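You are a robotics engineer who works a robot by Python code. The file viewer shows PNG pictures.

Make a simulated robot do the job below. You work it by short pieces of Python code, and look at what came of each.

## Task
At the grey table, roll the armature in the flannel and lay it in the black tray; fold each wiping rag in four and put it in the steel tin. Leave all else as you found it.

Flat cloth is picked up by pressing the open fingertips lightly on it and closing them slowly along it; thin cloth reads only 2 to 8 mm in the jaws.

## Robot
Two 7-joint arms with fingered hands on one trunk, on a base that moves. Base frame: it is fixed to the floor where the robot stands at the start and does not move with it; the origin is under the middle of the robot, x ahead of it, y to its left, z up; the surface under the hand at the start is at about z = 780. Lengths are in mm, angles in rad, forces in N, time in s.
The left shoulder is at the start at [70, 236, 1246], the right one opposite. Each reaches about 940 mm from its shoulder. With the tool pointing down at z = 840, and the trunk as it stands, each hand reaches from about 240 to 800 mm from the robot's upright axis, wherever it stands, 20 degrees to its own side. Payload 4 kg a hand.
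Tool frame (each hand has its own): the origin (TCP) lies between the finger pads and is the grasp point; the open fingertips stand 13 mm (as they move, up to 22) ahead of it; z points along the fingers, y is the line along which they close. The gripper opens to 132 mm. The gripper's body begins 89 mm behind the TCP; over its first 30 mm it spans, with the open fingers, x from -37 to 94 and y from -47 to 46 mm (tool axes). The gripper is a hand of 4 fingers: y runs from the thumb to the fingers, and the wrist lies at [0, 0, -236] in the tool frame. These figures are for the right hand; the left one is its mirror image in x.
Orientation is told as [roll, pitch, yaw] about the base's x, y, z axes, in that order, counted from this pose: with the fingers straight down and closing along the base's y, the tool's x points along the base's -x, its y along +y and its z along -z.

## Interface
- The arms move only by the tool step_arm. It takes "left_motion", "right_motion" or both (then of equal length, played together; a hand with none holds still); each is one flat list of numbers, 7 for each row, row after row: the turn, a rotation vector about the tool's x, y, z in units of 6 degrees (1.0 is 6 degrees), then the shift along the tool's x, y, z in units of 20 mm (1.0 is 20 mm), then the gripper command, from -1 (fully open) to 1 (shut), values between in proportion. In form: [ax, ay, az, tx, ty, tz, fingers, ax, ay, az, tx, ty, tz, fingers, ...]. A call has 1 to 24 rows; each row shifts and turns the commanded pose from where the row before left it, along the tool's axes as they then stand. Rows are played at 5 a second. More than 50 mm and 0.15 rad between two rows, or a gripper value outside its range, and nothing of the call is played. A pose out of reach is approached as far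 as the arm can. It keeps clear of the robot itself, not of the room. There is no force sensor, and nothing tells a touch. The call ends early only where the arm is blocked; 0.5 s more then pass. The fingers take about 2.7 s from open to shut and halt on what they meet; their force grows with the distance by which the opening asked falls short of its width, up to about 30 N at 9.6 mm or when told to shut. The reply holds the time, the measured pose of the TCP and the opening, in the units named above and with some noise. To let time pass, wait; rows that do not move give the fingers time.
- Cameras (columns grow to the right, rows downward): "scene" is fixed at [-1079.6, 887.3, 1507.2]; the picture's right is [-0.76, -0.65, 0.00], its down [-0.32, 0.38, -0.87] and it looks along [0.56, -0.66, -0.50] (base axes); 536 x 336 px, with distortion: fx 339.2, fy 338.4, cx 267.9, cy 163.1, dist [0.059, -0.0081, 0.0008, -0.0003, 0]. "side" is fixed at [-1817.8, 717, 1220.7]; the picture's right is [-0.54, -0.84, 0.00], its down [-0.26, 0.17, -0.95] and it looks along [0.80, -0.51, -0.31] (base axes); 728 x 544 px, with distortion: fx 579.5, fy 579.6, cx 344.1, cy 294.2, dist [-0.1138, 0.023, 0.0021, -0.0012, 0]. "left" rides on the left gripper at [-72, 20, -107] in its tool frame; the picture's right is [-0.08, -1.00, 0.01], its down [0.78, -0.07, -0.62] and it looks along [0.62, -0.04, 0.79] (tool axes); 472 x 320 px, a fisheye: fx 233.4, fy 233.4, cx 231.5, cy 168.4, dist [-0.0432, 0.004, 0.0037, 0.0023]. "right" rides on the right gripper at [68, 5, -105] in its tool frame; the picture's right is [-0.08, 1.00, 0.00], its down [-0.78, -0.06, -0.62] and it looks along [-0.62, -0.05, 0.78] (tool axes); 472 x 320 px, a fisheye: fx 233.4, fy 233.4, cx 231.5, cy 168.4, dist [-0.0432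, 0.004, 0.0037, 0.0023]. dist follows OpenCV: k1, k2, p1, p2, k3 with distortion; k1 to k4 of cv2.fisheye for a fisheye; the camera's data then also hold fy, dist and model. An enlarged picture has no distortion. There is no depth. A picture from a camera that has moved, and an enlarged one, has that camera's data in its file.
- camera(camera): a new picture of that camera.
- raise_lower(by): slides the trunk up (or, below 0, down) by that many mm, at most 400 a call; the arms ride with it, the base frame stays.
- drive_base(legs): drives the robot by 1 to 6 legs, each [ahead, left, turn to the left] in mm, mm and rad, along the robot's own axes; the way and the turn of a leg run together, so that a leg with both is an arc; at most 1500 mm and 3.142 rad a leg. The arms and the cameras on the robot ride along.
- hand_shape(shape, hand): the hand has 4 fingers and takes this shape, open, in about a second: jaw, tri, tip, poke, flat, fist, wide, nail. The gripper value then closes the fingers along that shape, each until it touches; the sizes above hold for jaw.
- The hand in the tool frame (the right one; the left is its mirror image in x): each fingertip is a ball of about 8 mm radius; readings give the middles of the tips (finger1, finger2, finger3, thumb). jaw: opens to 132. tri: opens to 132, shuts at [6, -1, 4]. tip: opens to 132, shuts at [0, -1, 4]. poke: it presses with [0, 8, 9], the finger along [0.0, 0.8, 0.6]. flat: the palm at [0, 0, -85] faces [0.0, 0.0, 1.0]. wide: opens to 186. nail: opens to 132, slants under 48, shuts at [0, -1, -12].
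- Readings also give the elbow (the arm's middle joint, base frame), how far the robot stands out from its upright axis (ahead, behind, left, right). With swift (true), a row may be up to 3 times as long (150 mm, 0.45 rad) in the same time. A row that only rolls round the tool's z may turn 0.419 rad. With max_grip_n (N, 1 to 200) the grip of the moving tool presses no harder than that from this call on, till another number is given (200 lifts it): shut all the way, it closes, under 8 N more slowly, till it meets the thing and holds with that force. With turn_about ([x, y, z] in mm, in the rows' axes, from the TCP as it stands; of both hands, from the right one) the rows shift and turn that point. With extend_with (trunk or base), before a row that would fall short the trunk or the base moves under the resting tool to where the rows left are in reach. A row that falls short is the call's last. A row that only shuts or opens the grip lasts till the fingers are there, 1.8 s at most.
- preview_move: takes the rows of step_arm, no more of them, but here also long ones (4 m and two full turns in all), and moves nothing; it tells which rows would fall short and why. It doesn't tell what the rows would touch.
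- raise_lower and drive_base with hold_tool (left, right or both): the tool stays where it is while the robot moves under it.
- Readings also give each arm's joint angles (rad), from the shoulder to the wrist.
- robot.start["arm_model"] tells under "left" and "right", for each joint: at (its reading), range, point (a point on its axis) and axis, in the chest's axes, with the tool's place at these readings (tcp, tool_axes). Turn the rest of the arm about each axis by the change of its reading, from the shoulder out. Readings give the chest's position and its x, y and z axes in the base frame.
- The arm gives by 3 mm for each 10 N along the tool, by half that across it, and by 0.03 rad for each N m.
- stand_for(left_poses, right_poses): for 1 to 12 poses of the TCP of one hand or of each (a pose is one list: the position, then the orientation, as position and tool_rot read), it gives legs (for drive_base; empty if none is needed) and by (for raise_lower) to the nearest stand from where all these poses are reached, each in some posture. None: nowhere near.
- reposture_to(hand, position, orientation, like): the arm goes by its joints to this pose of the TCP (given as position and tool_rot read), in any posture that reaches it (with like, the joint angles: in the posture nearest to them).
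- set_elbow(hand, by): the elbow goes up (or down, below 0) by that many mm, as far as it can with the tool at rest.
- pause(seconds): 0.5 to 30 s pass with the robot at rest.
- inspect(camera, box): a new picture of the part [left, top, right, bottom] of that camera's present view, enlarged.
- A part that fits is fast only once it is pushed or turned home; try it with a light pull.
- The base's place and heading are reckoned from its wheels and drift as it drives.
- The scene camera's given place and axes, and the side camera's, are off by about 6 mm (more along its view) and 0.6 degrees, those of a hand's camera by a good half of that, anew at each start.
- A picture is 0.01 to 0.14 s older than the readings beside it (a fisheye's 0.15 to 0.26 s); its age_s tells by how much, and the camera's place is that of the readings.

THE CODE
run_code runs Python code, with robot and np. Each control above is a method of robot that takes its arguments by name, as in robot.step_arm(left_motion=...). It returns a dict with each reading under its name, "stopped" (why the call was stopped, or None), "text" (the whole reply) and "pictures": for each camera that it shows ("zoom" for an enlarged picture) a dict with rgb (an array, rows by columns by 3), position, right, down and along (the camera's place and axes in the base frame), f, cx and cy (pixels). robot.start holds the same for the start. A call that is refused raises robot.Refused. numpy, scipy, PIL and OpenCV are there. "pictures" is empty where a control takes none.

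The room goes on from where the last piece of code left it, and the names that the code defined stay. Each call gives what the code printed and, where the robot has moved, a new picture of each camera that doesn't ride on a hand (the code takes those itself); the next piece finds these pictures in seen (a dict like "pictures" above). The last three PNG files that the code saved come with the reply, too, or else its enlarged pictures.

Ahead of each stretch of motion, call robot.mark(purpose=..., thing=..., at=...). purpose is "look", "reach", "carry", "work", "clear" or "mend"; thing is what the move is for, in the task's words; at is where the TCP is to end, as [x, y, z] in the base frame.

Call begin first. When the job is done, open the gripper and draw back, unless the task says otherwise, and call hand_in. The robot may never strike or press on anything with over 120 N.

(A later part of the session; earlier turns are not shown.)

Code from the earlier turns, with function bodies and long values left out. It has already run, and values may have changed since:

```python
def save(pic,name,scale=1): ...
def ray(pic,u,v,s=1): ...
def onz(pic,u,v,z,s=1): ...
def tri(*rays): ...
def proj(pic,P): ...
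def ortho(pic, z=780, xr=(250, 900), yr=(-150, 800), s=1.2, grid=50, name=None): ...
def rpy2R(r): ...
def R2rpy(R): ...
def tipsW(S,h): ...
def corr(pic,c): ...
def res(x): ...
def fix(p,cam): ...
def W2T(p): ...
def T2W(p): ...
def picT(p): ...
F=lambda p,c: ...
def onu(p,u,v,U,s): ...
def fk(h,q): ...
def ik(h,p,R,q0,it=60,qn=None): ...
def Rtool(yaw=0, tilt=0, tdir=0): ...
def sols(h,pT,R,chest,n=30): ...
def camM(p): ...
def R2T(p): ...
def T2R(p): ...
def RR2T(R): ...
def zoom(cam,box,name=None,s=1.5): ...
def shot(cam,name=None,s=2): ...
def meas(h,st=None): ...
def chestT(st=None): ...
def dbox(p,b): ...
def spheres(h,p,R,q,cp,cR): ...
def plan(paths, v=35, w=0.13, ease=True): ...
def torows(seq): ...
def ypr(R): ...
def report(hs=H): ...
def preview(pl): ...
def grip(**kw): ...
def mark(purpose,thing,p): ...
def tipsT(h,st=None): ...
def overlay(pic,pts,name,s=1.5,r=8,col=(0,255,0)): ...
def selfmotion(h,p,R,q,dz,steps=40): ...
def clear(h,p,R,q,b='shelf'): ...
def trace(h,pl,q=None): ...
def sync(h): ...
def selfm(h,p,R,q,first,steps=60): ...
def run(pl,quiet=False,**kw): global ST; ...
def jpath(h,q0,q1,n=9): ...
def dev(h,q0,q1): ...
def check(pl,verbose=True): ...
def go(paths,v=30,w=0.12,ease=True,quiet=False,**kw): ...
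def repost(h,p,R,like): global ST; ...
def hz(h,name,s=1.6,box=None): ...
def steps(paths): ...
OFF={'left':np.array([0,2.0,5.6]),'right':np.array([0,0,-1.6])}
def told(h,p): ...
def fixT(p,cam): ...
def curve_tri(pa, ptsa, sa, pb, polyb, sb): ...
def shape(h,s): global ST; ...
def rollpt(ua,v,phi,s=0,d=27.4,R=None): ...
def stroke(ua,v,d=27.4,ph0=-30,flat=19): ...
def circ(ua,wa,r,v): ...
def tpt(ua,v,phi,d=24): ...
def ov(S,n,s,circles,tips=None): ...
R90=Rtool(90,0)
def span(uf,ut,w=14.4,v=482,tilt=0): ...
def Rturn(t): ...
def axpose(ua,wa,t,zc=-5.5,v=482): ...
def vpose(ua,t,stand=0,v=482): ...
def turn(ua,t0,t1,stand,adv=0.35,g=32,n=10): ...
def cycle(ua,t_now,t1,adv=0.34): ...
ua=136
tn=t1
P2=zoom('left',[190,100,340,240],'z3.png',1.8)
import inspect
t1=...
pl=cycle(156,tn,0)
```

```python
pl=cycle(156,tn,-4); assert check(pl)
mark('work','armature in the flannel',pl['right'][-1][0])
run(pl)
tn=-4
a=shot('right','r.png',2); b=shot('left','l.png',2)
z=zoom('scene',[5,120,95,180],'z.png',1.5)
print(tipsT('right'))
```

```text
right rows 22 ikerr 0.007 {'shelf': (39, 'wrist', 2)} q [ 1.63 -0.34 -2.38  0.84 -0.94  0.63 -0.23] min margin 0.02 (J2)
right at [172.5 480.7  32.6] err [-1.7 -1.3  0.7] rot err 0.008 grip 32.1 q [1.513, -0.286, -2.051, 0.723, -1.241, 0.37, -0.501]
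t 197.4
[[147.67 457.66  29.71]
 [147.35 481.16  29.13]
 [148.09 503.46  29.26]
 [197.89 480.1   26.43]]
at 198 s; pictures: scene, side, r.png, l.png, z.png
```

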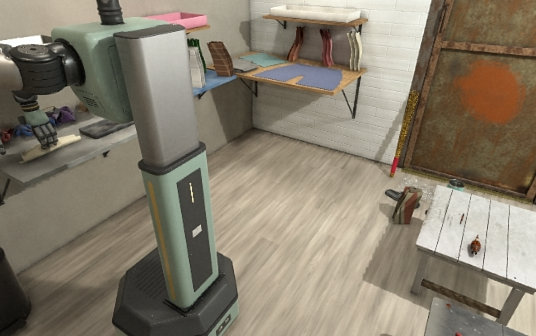

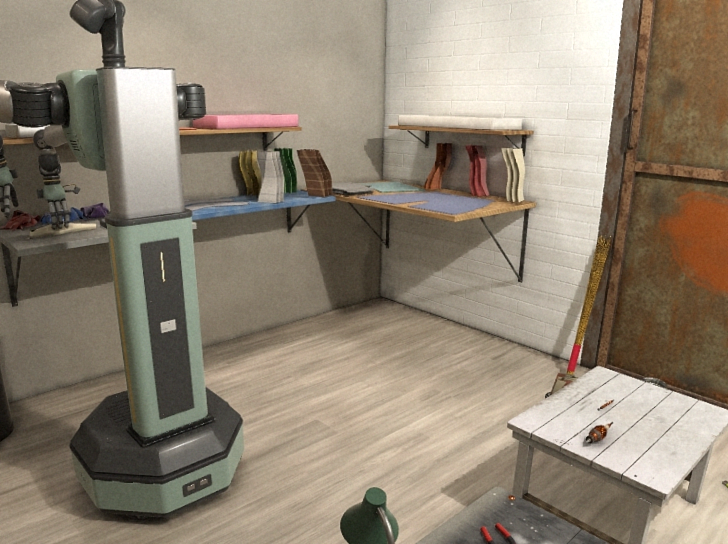

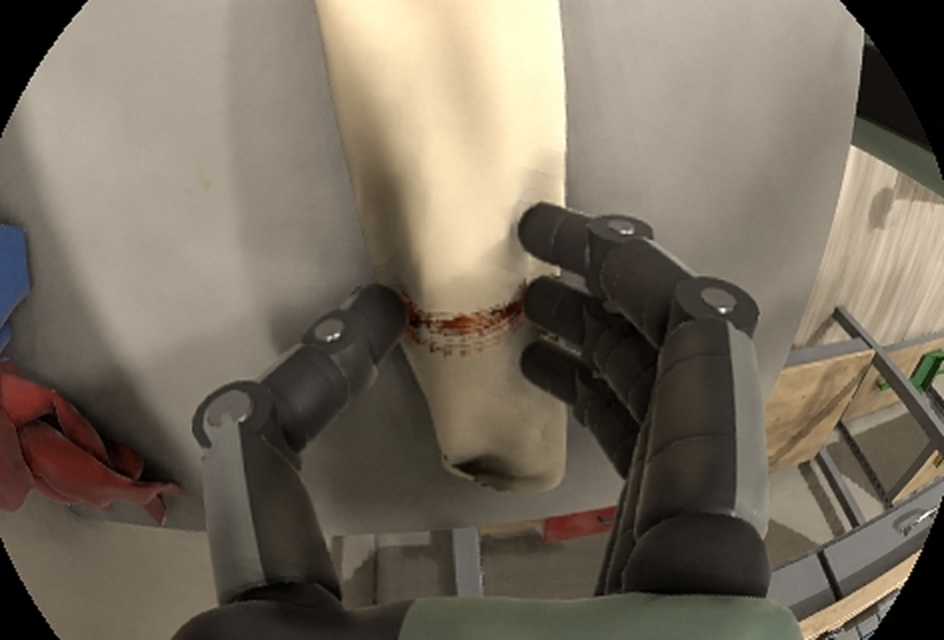

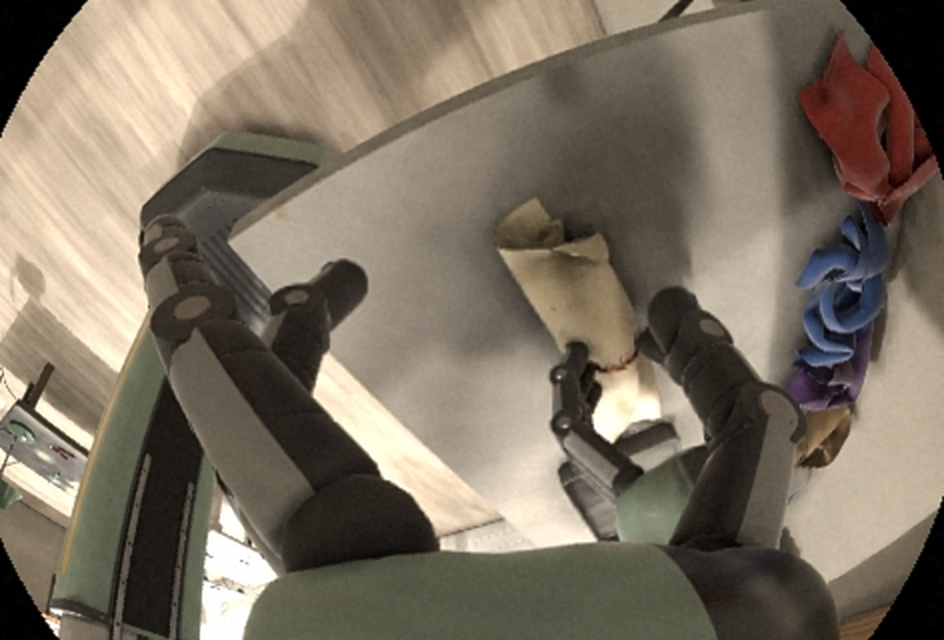

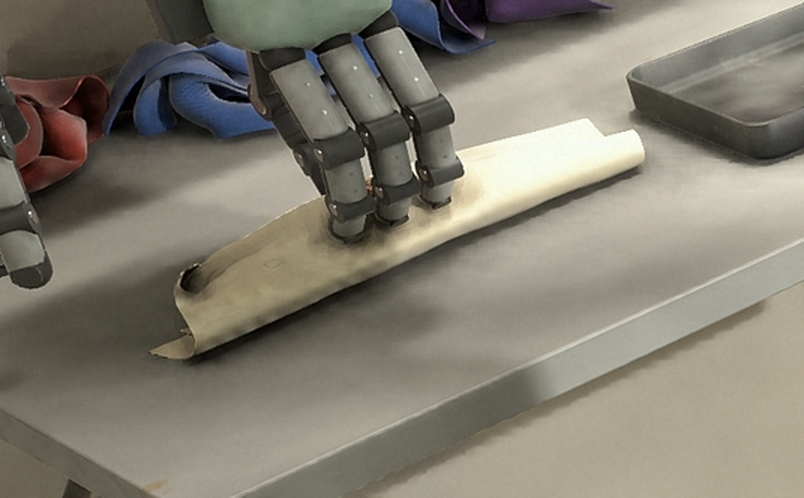

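```python
mark('reach','armature in the flannel',(173.5,482,14.4))
pl=plan({'right':[((173.5,482,36),Rturn(-2),52,8),((173.5,482,30),R90,70,8),((173.5,482,14.4),R90,70,8)]},v=12)
assert check(pl); run(pl)
a=shot('right','r0.png',2)
pl=steps({'right':[(None,None,g) for g in (60,50,42,34,26,18,10,10)]})
run(pl,max_grip_n=22)
print(tipsT('right'))
a=shot('right','r.png',2); b=shot('left','l.png',2)
```

```text
right rows 7 ikerr 0.001 {} q [ 1.48 -0.26 -2.04  0.79 -1.18  0.25 -0.45] min margin 0.08 (J2)
right at [171.4 480.3  14.7] err [-2.1 -1.7  0.3] rot err 0.003 grip 68.1 q [1.496, -0.232, -2.021, 0.857, -1.183, 0.22, -0.424]
t 200.1
right at [172.  480.4  13.9] err [-1.5 -1.6 -0.5] rot err 0.004 grip 36.3 q [1.494, -0.236, -2.025, 0.846, -1.183, 0.225, -0.428]
t 203.4
[[147.34 457.27   9.33]
 [144.32 481.07   8.78]
 [145.91 503.27   8.52]
 [195.43 480.19  11.63]]
at 204 s; pictures: scene, side, r0.png, r.png, l.png
```

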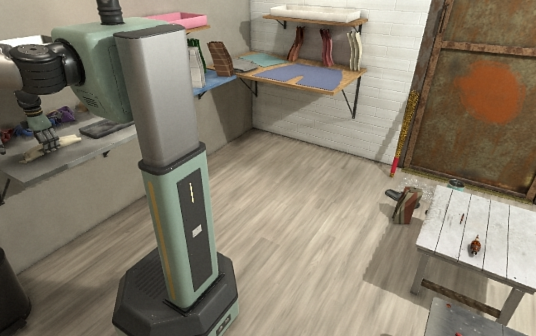

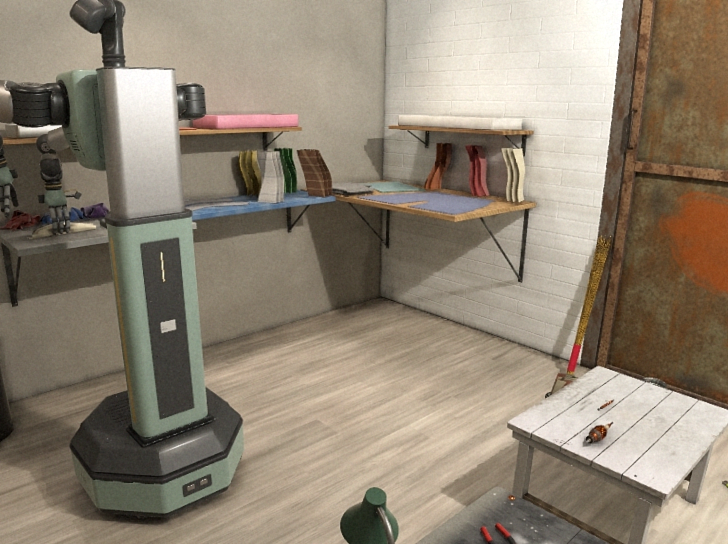

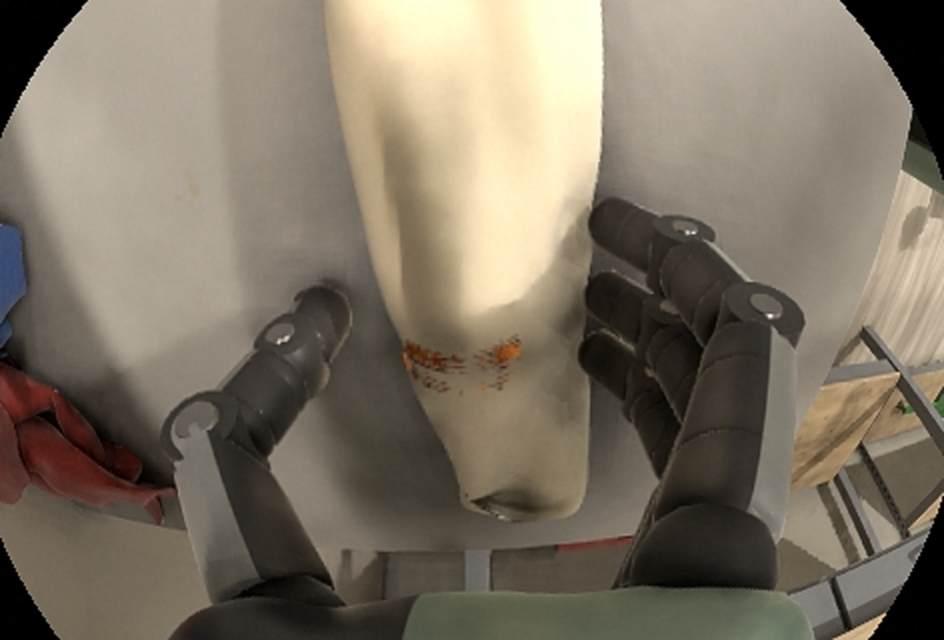

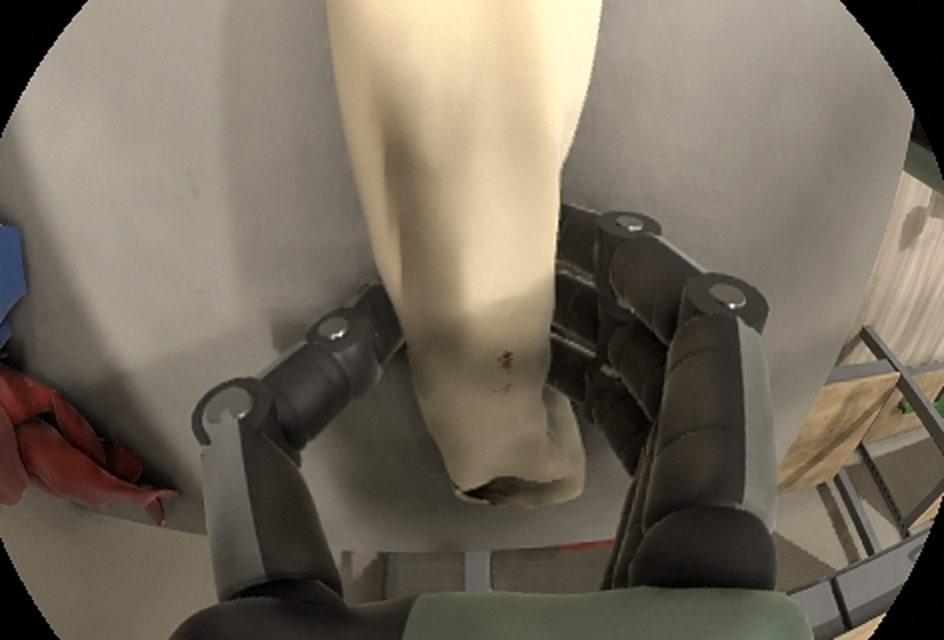

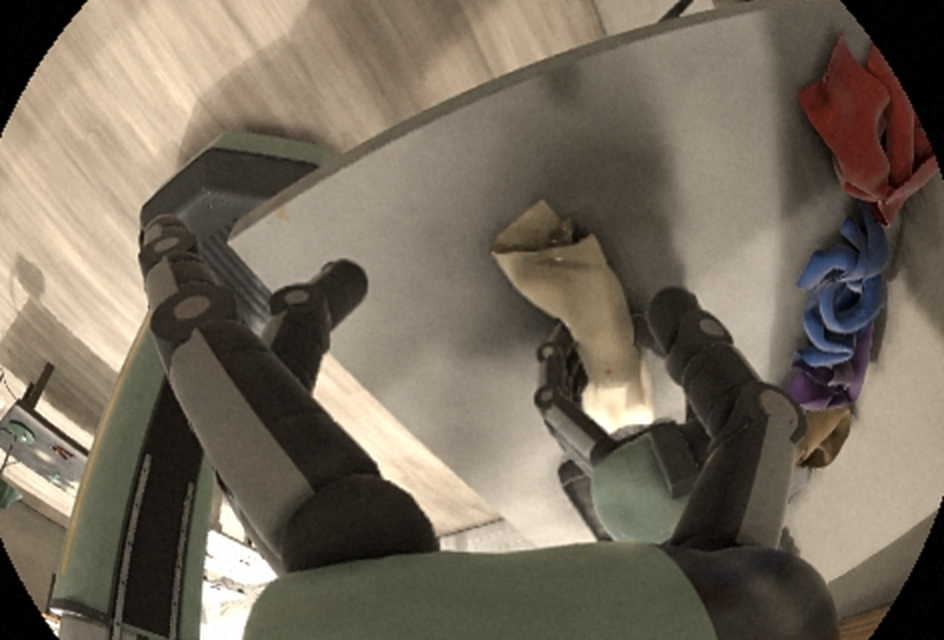

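```python
mark('carry','armature in the flannel',(153,168,18))
pl=plan({'right':[((172,482,30),R90,None,8),((160,470,78),R90,None,18)]},v=18)
assert check(pl); run(pl)
print(tipsT('right'))
a=shot('right','r.png',2); b=shot('left','l.png',2)
z=zoom('scene',[5,105,105,180],'z.png',1.5)
```

```text
right rows 6 ikerr 0.001 {} q [ 1.61 -0.14 -1.93  1.05 -1.27  0.21 -0.35] min margin 0.14 (J2)
right at [158.5 467.4  79.1] err [-1.5 -2.6  1.1] rot err 0.003 grip 34.5 q [1.613, -0.115, -1.909, 1.103, -1.276, 0.188, -0.333]
t 205.5
[[135.73 443.78  75.1 ]
 [131.62 467.68  74.65]
 [133.81 490.28  76.  ]
 [181.42 467.6   77.55]]
at 207 s; pictures: scene, side, r.png, l.png, z.png
```

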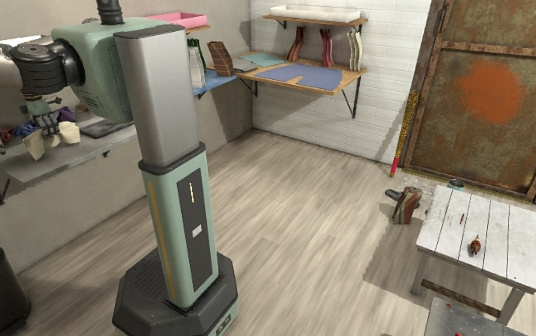

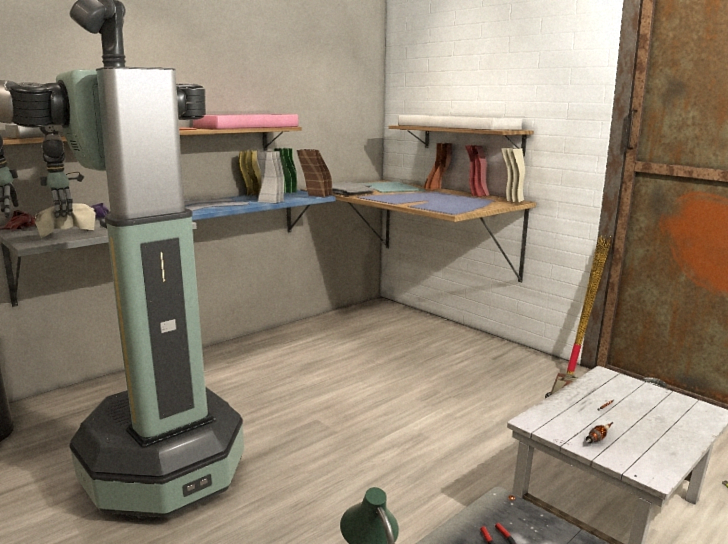

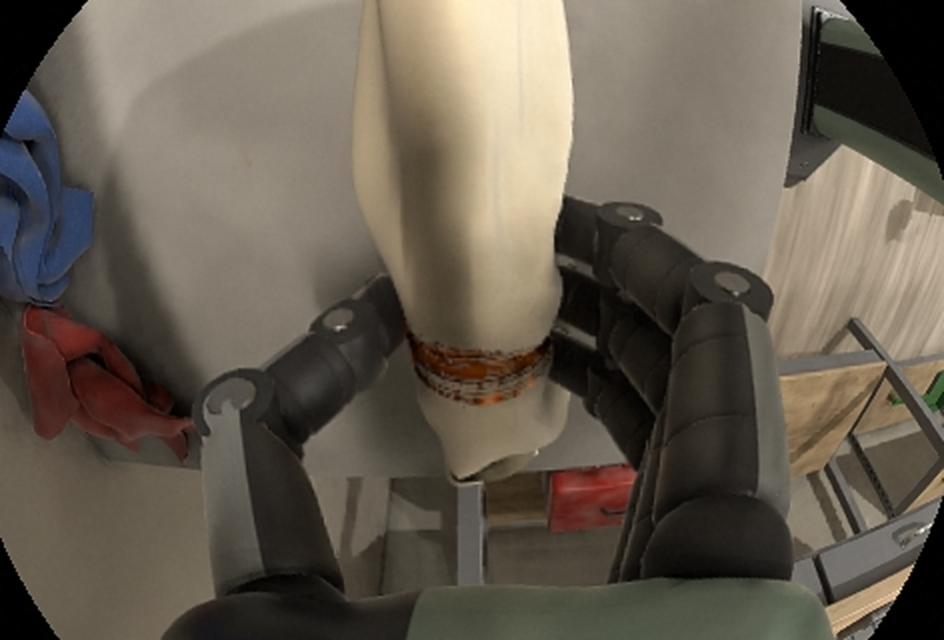

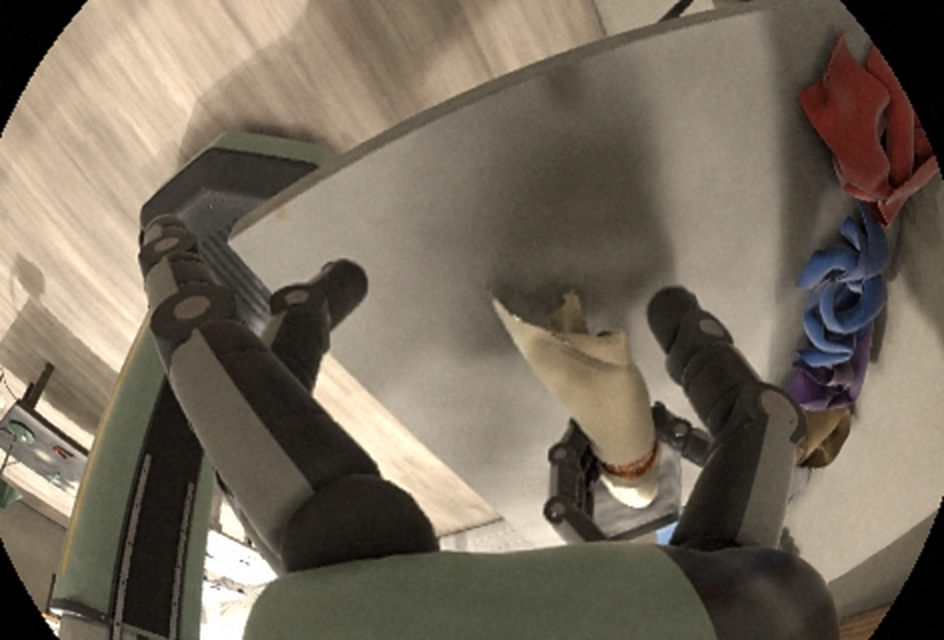

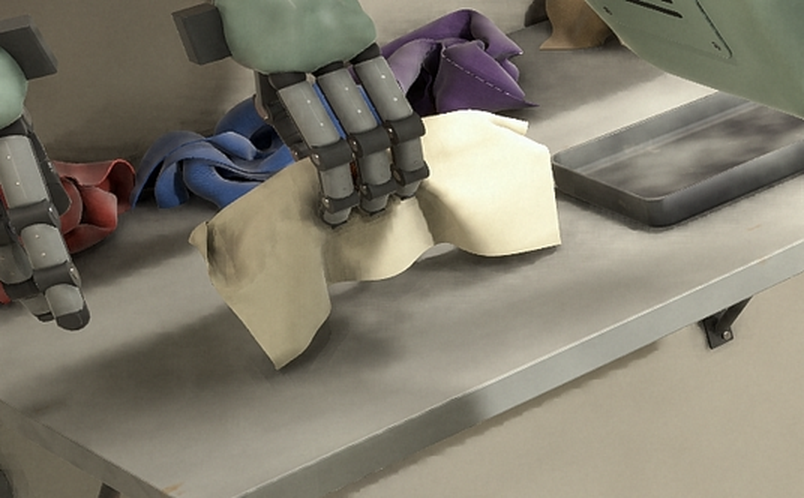

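```python
pl=plan({'right':[((165,420,112),Rturn(5),None,25),((185,230,116),Rturn(12),None,32),((188,168,106),Rturn(12),None,22)]},v=30)
print(check(pl)); 
assert check(pl,False); run(pl)
print(tipsT('right'))
a=shot('right','r.png',2); b=shot('left','l.png',2)
z=zoom('scene',[45,95,135,160],'z.png',1.5)
```

```text
right rows 13 ikerr 0.000 {} q [ 1.74  0.69 -1.99  1.7  -1.14 -0.09 -0.57] min margin 0.18 (J5)
True
right at [186.3 166.4 107. ] err [-1.7 -1.6  1. ] rot err 0.006 grip 32.4 q [1.782, 0.695, -2.035, 1.731, -1.114, -0.07, -0.553]
t 210.9
[[165.11 143.09  97.75]
 [160.9  166.68  97.14]
 [162.66 189.58  97.78]
 [207.04 166.47 109.55]]
at 212 s; pictures: scene, side, r.png, l.png, z.png
```

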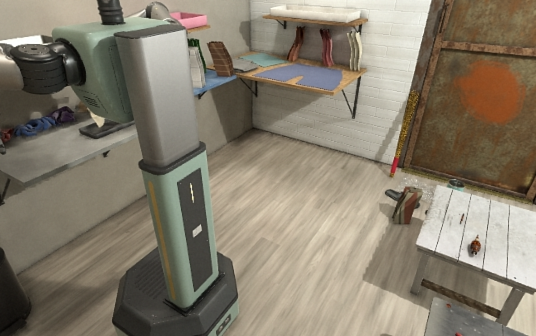

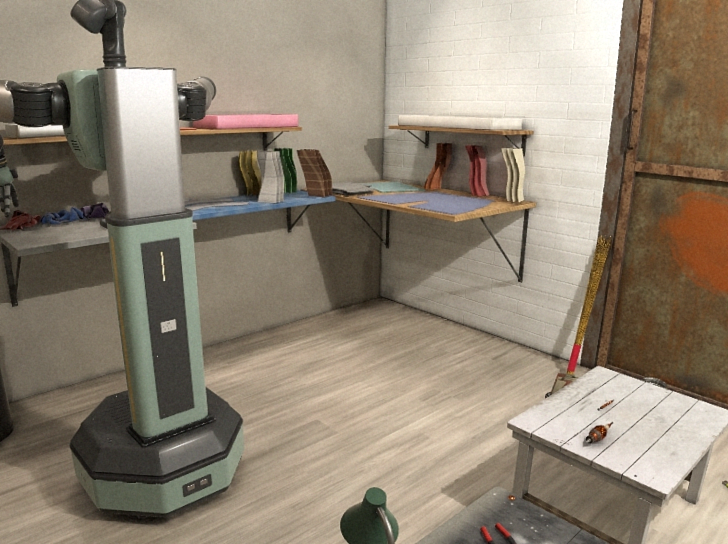

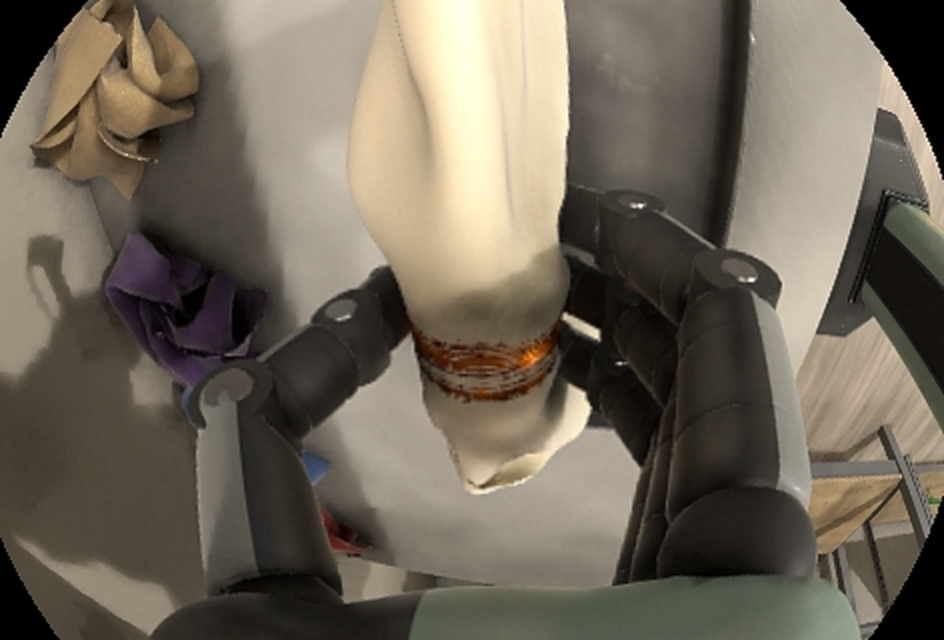

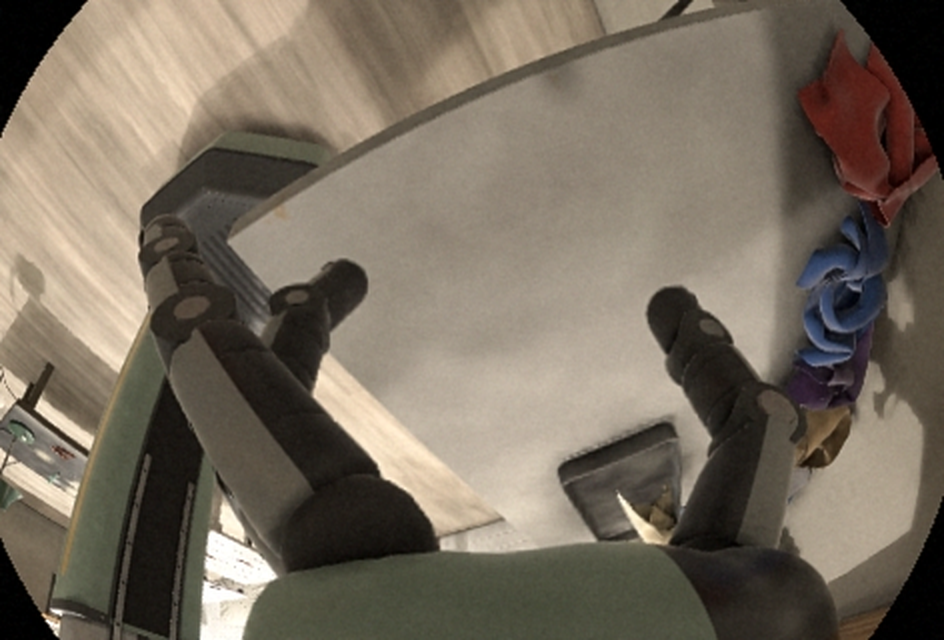

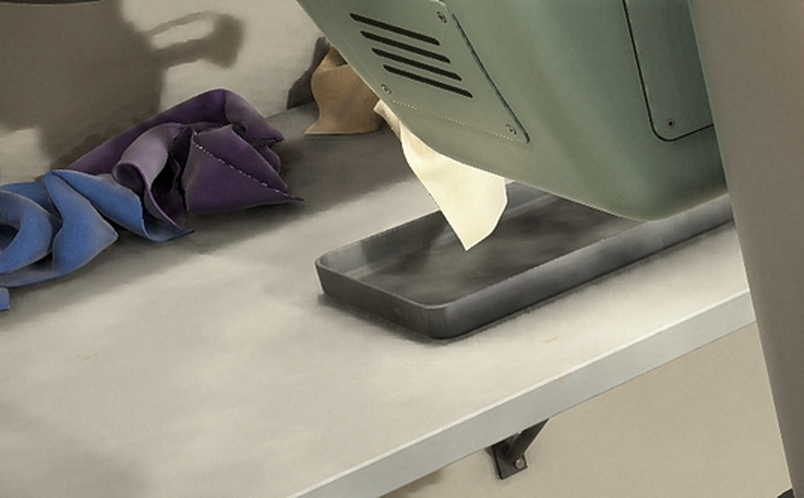

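```python
print(tri(ray(b,617,493,2),ray(z,467,249,1.5)))
for uv in [(316,262),(440,310)]: print(onz(z,*uv,24,1.5).round(1))
zl=zoom('left',[260,195,360,285],'zl.png',2)
print(onz(a,748,100,24,2).round(1),onz(a,735,230,24,2).round(1))
print(onz(b,558,470,24,2).round(1),onz(b,672,425,24,2).round(1))
```

```text
(array([134.66, 258.13,  27.75]), [2.8, 2.8])
[210.4 311.7  24. ]
[ 85.8 311.8  24. ]
[ 85.  118.4  24. ] [ 82.4 177.3  24. ]
[ 94.4 359.6  24. ] [203.3 353.5  24. ]
at 212 s; pictures: zl.png
```

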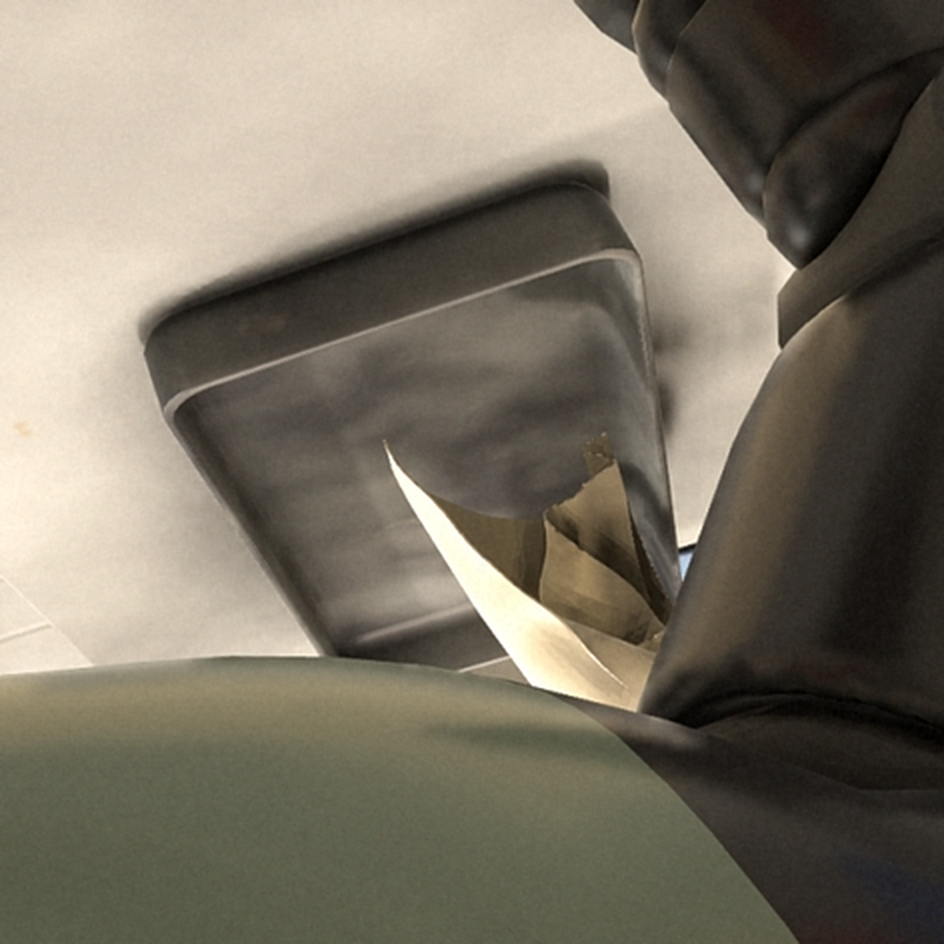

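```python
mark('carry','armature in the flannel',(151,166,17.5))
pl=plan({'right':[((218,166,96),Rturn(20),None,16),((218,166,76),Rturn(20),None,12),((180,166,58),Rturn(14),None,14),((152,166,36),Rturn(4),None,12),((150,166,18),Rturn(0),None,7)]},v=16)
print(check(pl)); 
assert check(pl,False); run(pl)
print(tipsT('right'))
a=shot('right','r.png',2); zl=zoom('left',[260,195,360,285],'zl.png',1.5)
z=zoom('scene',[45,95,135,160],'z.png',1.5)
```

```text
right rows 14 ikerr 0.001 {} q [ 1.62  0.59 -2.09  1.54 -1.08  0.05 -0.62] min margin 0.36 (J5)
True
right at [148.3 164.6  18.2] err [-1.7 -1.4  0.2] rot err 0.005 grip 30.9 q [1.621, 0.611, -2.084, 1.562, -1.082, 0.045, -0.621]
t 214.7
[[126.27 141.11  13.97]
 [121.36 164.91  13.78]
 [123.24 187.81  14.17]
 [167.96 164.73  15.54]]
at 215 s; pictures: scene, side, r.png, zl.png, z.png
```

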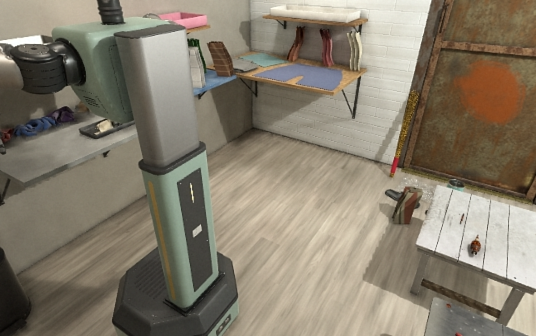

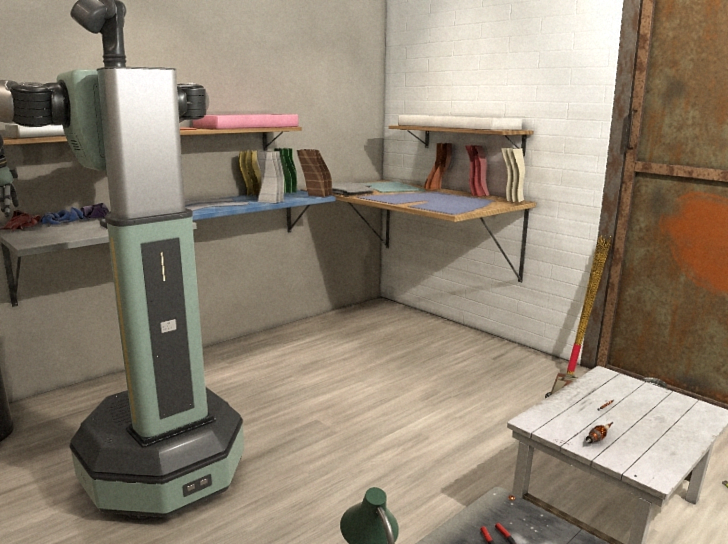

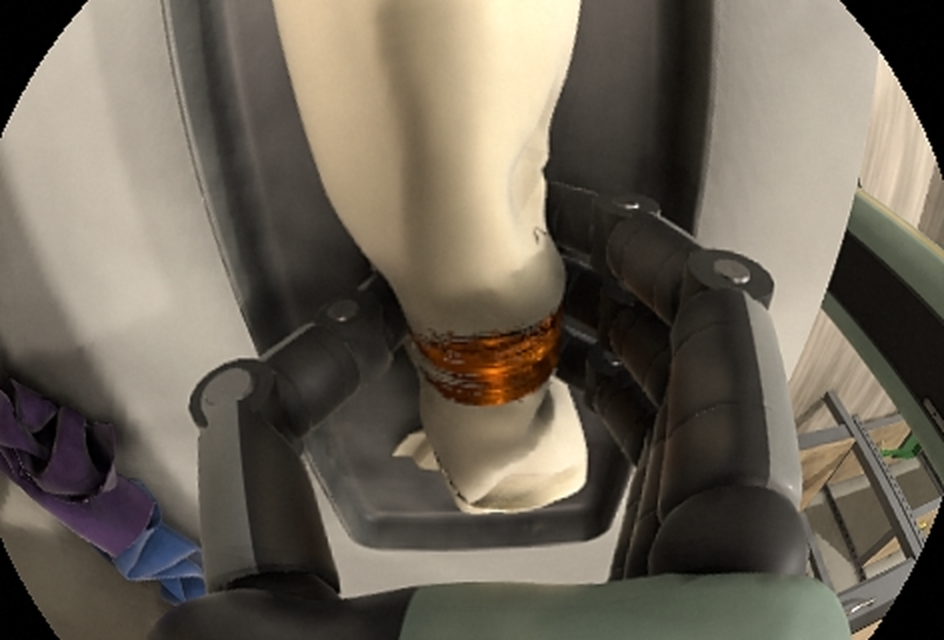

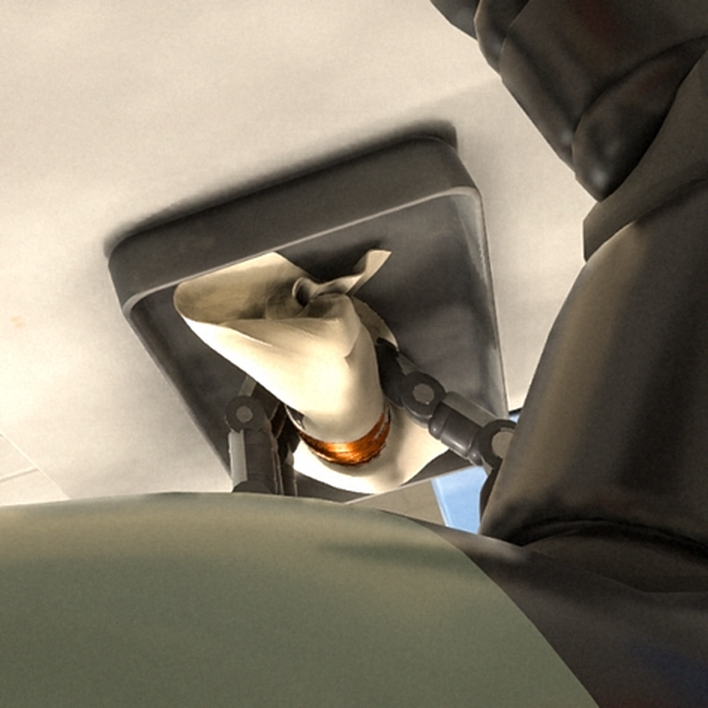

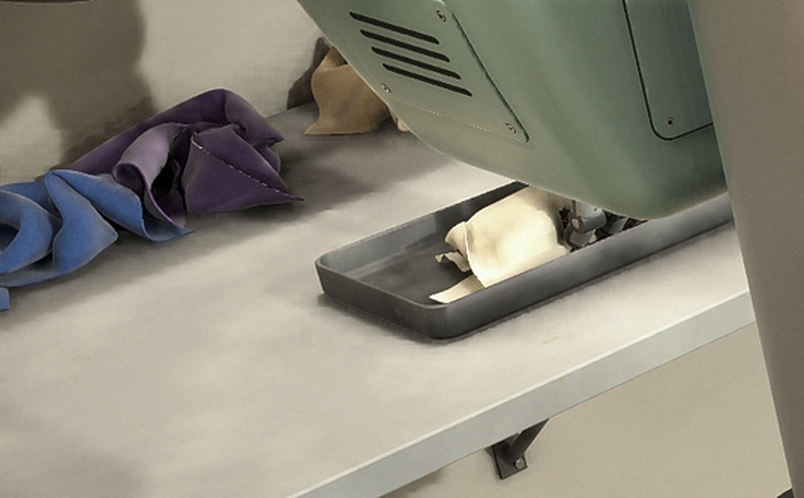

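```python
mark('clear','armature in the flannel',(150,166,110))
pl=steps({'right':[((150,166,17),None,g) for g in (26,33,38,43,48,54,60,60)]})
run(pl)
print(tipsT('right'))
a=shot('right','r.png',2); zl=zoom('left',[260,195,360,285],'zl.png',1.5)
```

```text
right at [148.1 164.9  17.6] err [-1.9 -1.1  0.6] rot err 0.005 grip 59.1 q [1.62, 0.611, -2.084, 1.56, -1.082, 0.045, -0.621]
t 217.7
[[110.52 141.83  12.38]
 [111.4  164.83  12.67]
 [110.29 187.63  12.47]
 [188.11 164.96  14.62]]
at 218 s; pictures: scene, side, r.png, zl.png
```

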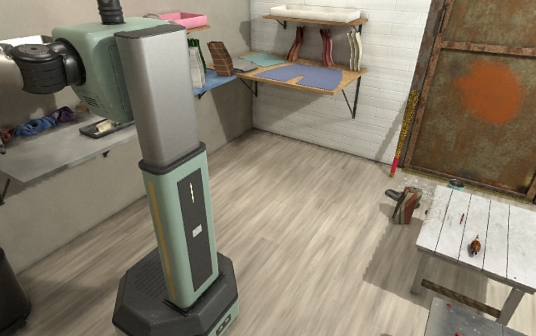

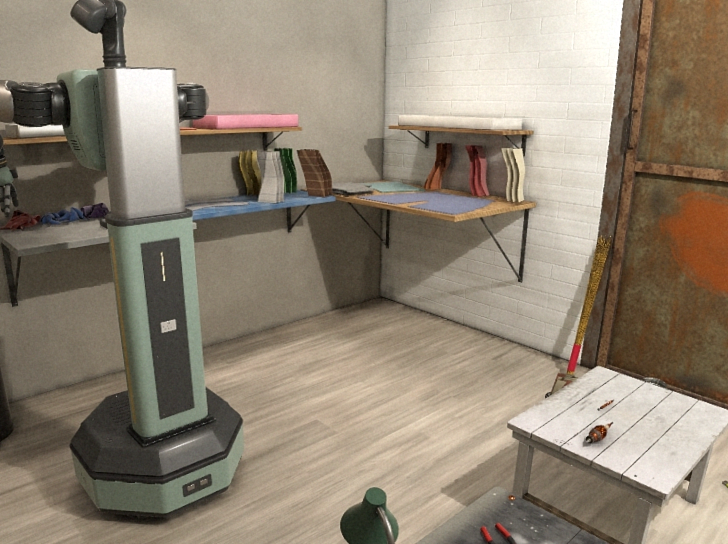

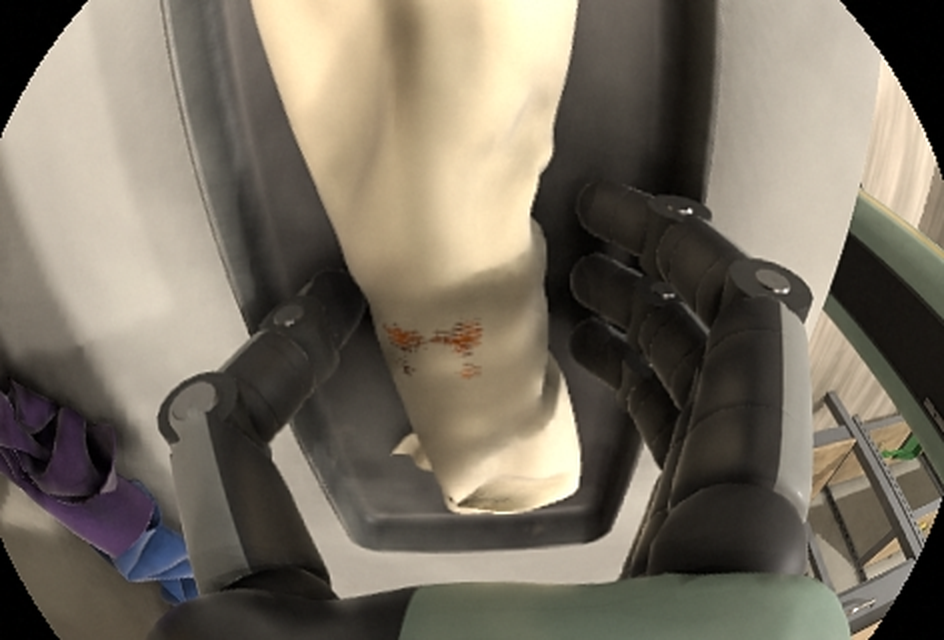

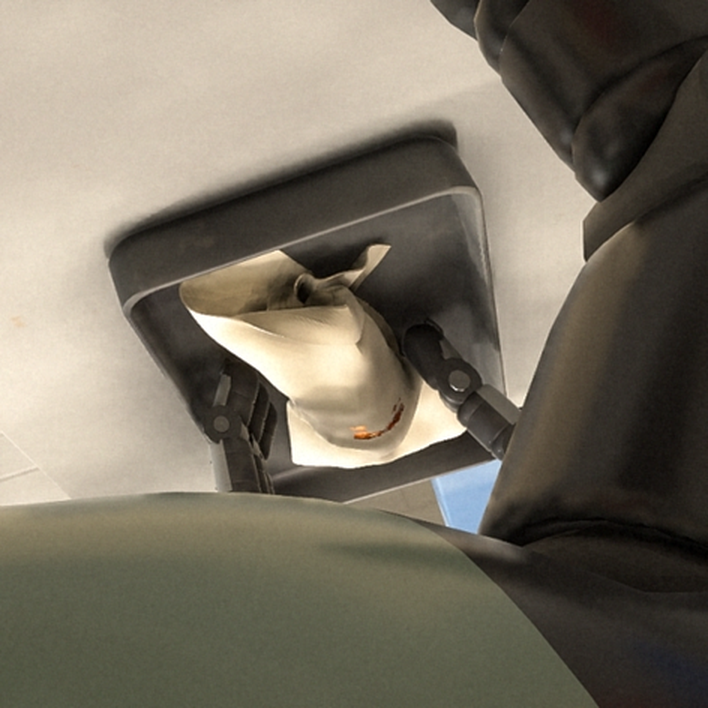

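```python
pl=plan({'right':[((155,166,28),R90,64,6),((156,166,60),R90,78,12),((150,166,125),Rturn(10),90,22)]},v=16)
assert check(pl); run(pl)
a=shot('right','r.png',2); zl=zoom('left',[260,195,360,285],'zl.png',1.5)
ROLL1=a
z=zoom('right',[130,0,370,240],'z.png',2)
```

```text
right rows 9 ikerr 0.001 {} q [ 1.82  0.74 -2.02  1.84 -1.17 -0.05 -0.49] min margin 0.29 (J5)
right at [148.8 164.4 125.4] err [-1.2 -1.6  0.4] rot err 0.004 grip 85.8 q [1.829, 0.756, -2.023, 1.864, -1.171, -0.052, -0.487]
t 220.5
at 221 s; pictures: scene, side, r.png, zl.png, z.png
```

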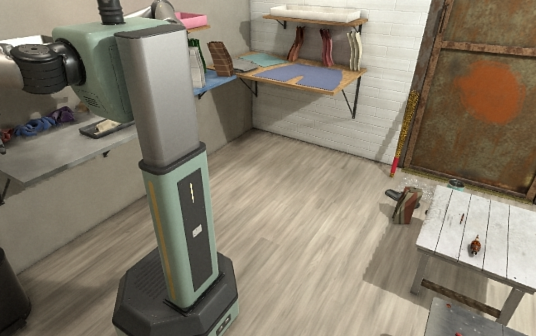

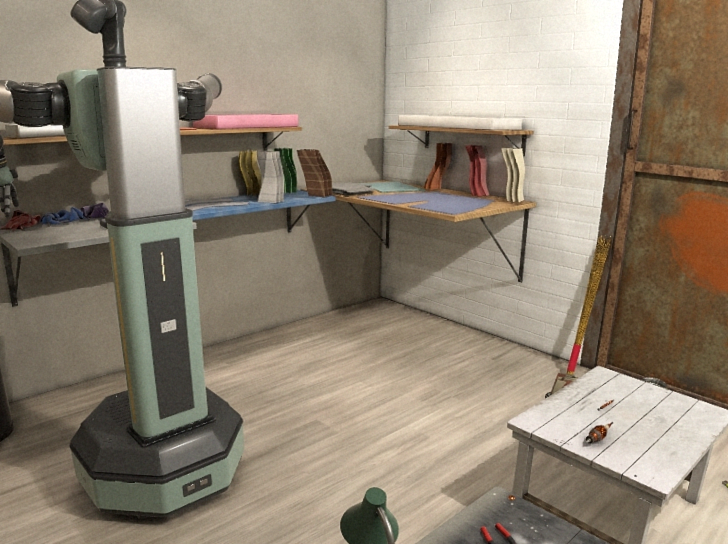

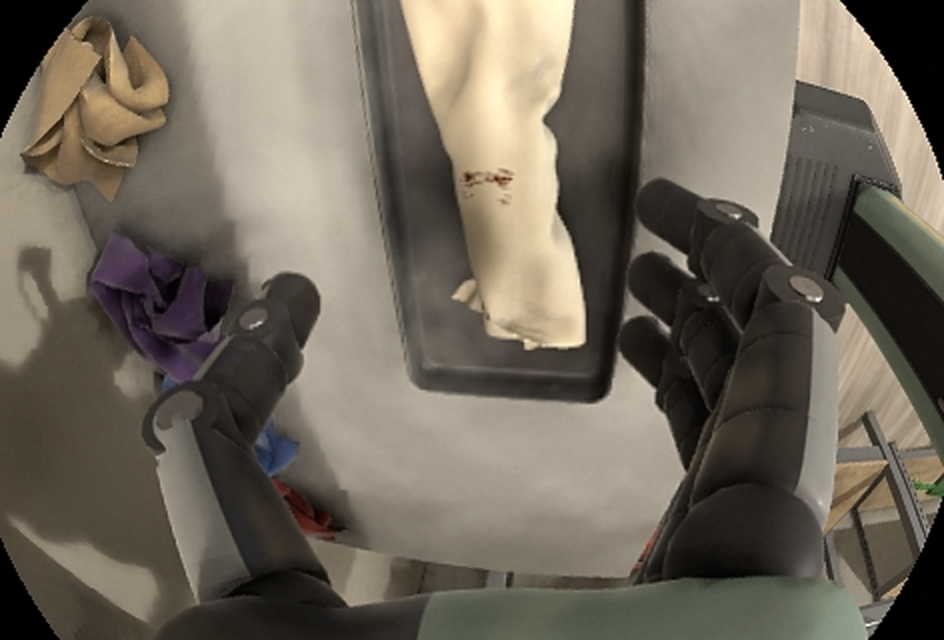

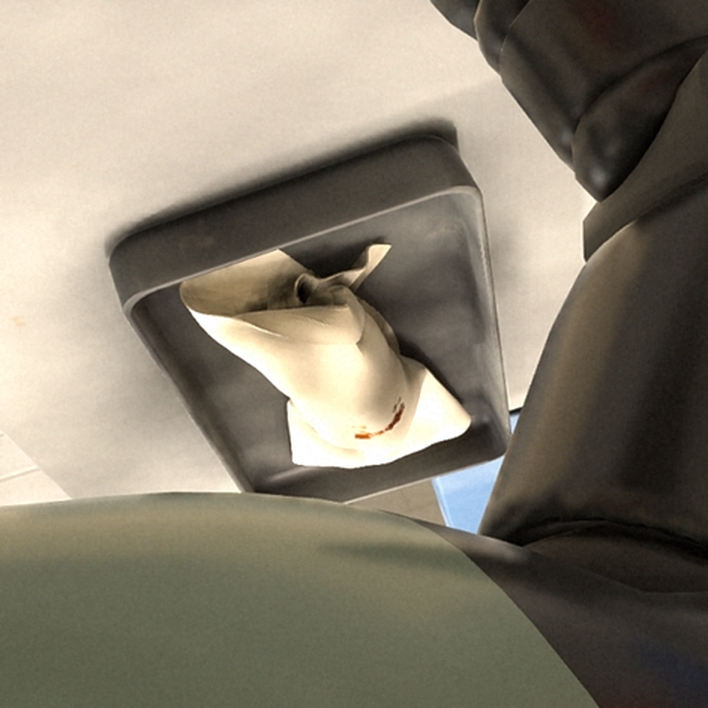

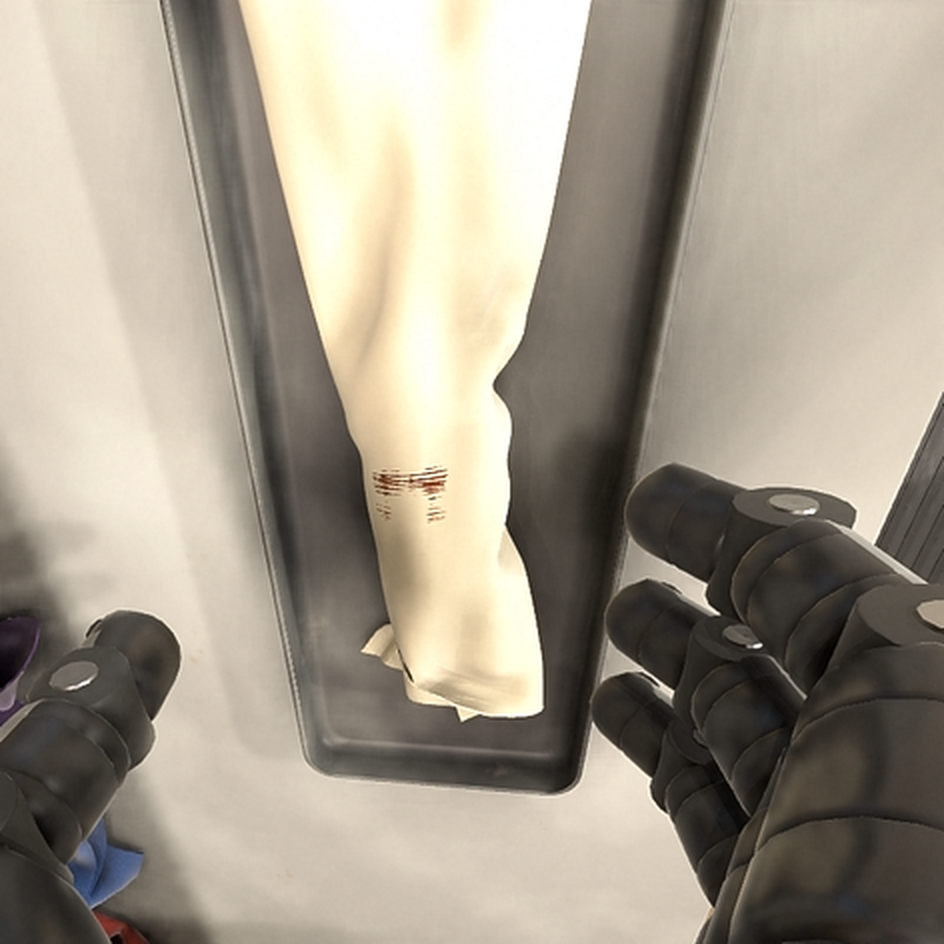

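```python
RED_L=zoom('left',[392,10,472,120],'red_l.png',2)
RED_S=zoom('scene',[0,122,26,148],'red_s.png',2)
RED_D=zoom('side',[0,200,50,240],'red_d.png',1.5)
print(RED_L['rgb'].shape,RED_S['rgb'].shape,RED_D['rgb'].shape)
```

```text
(472, 472, 3) (332, 536, 3) (543, 728, 3)
at 221 s; pictures: red_l.png, red_s.png, red_d.png
```

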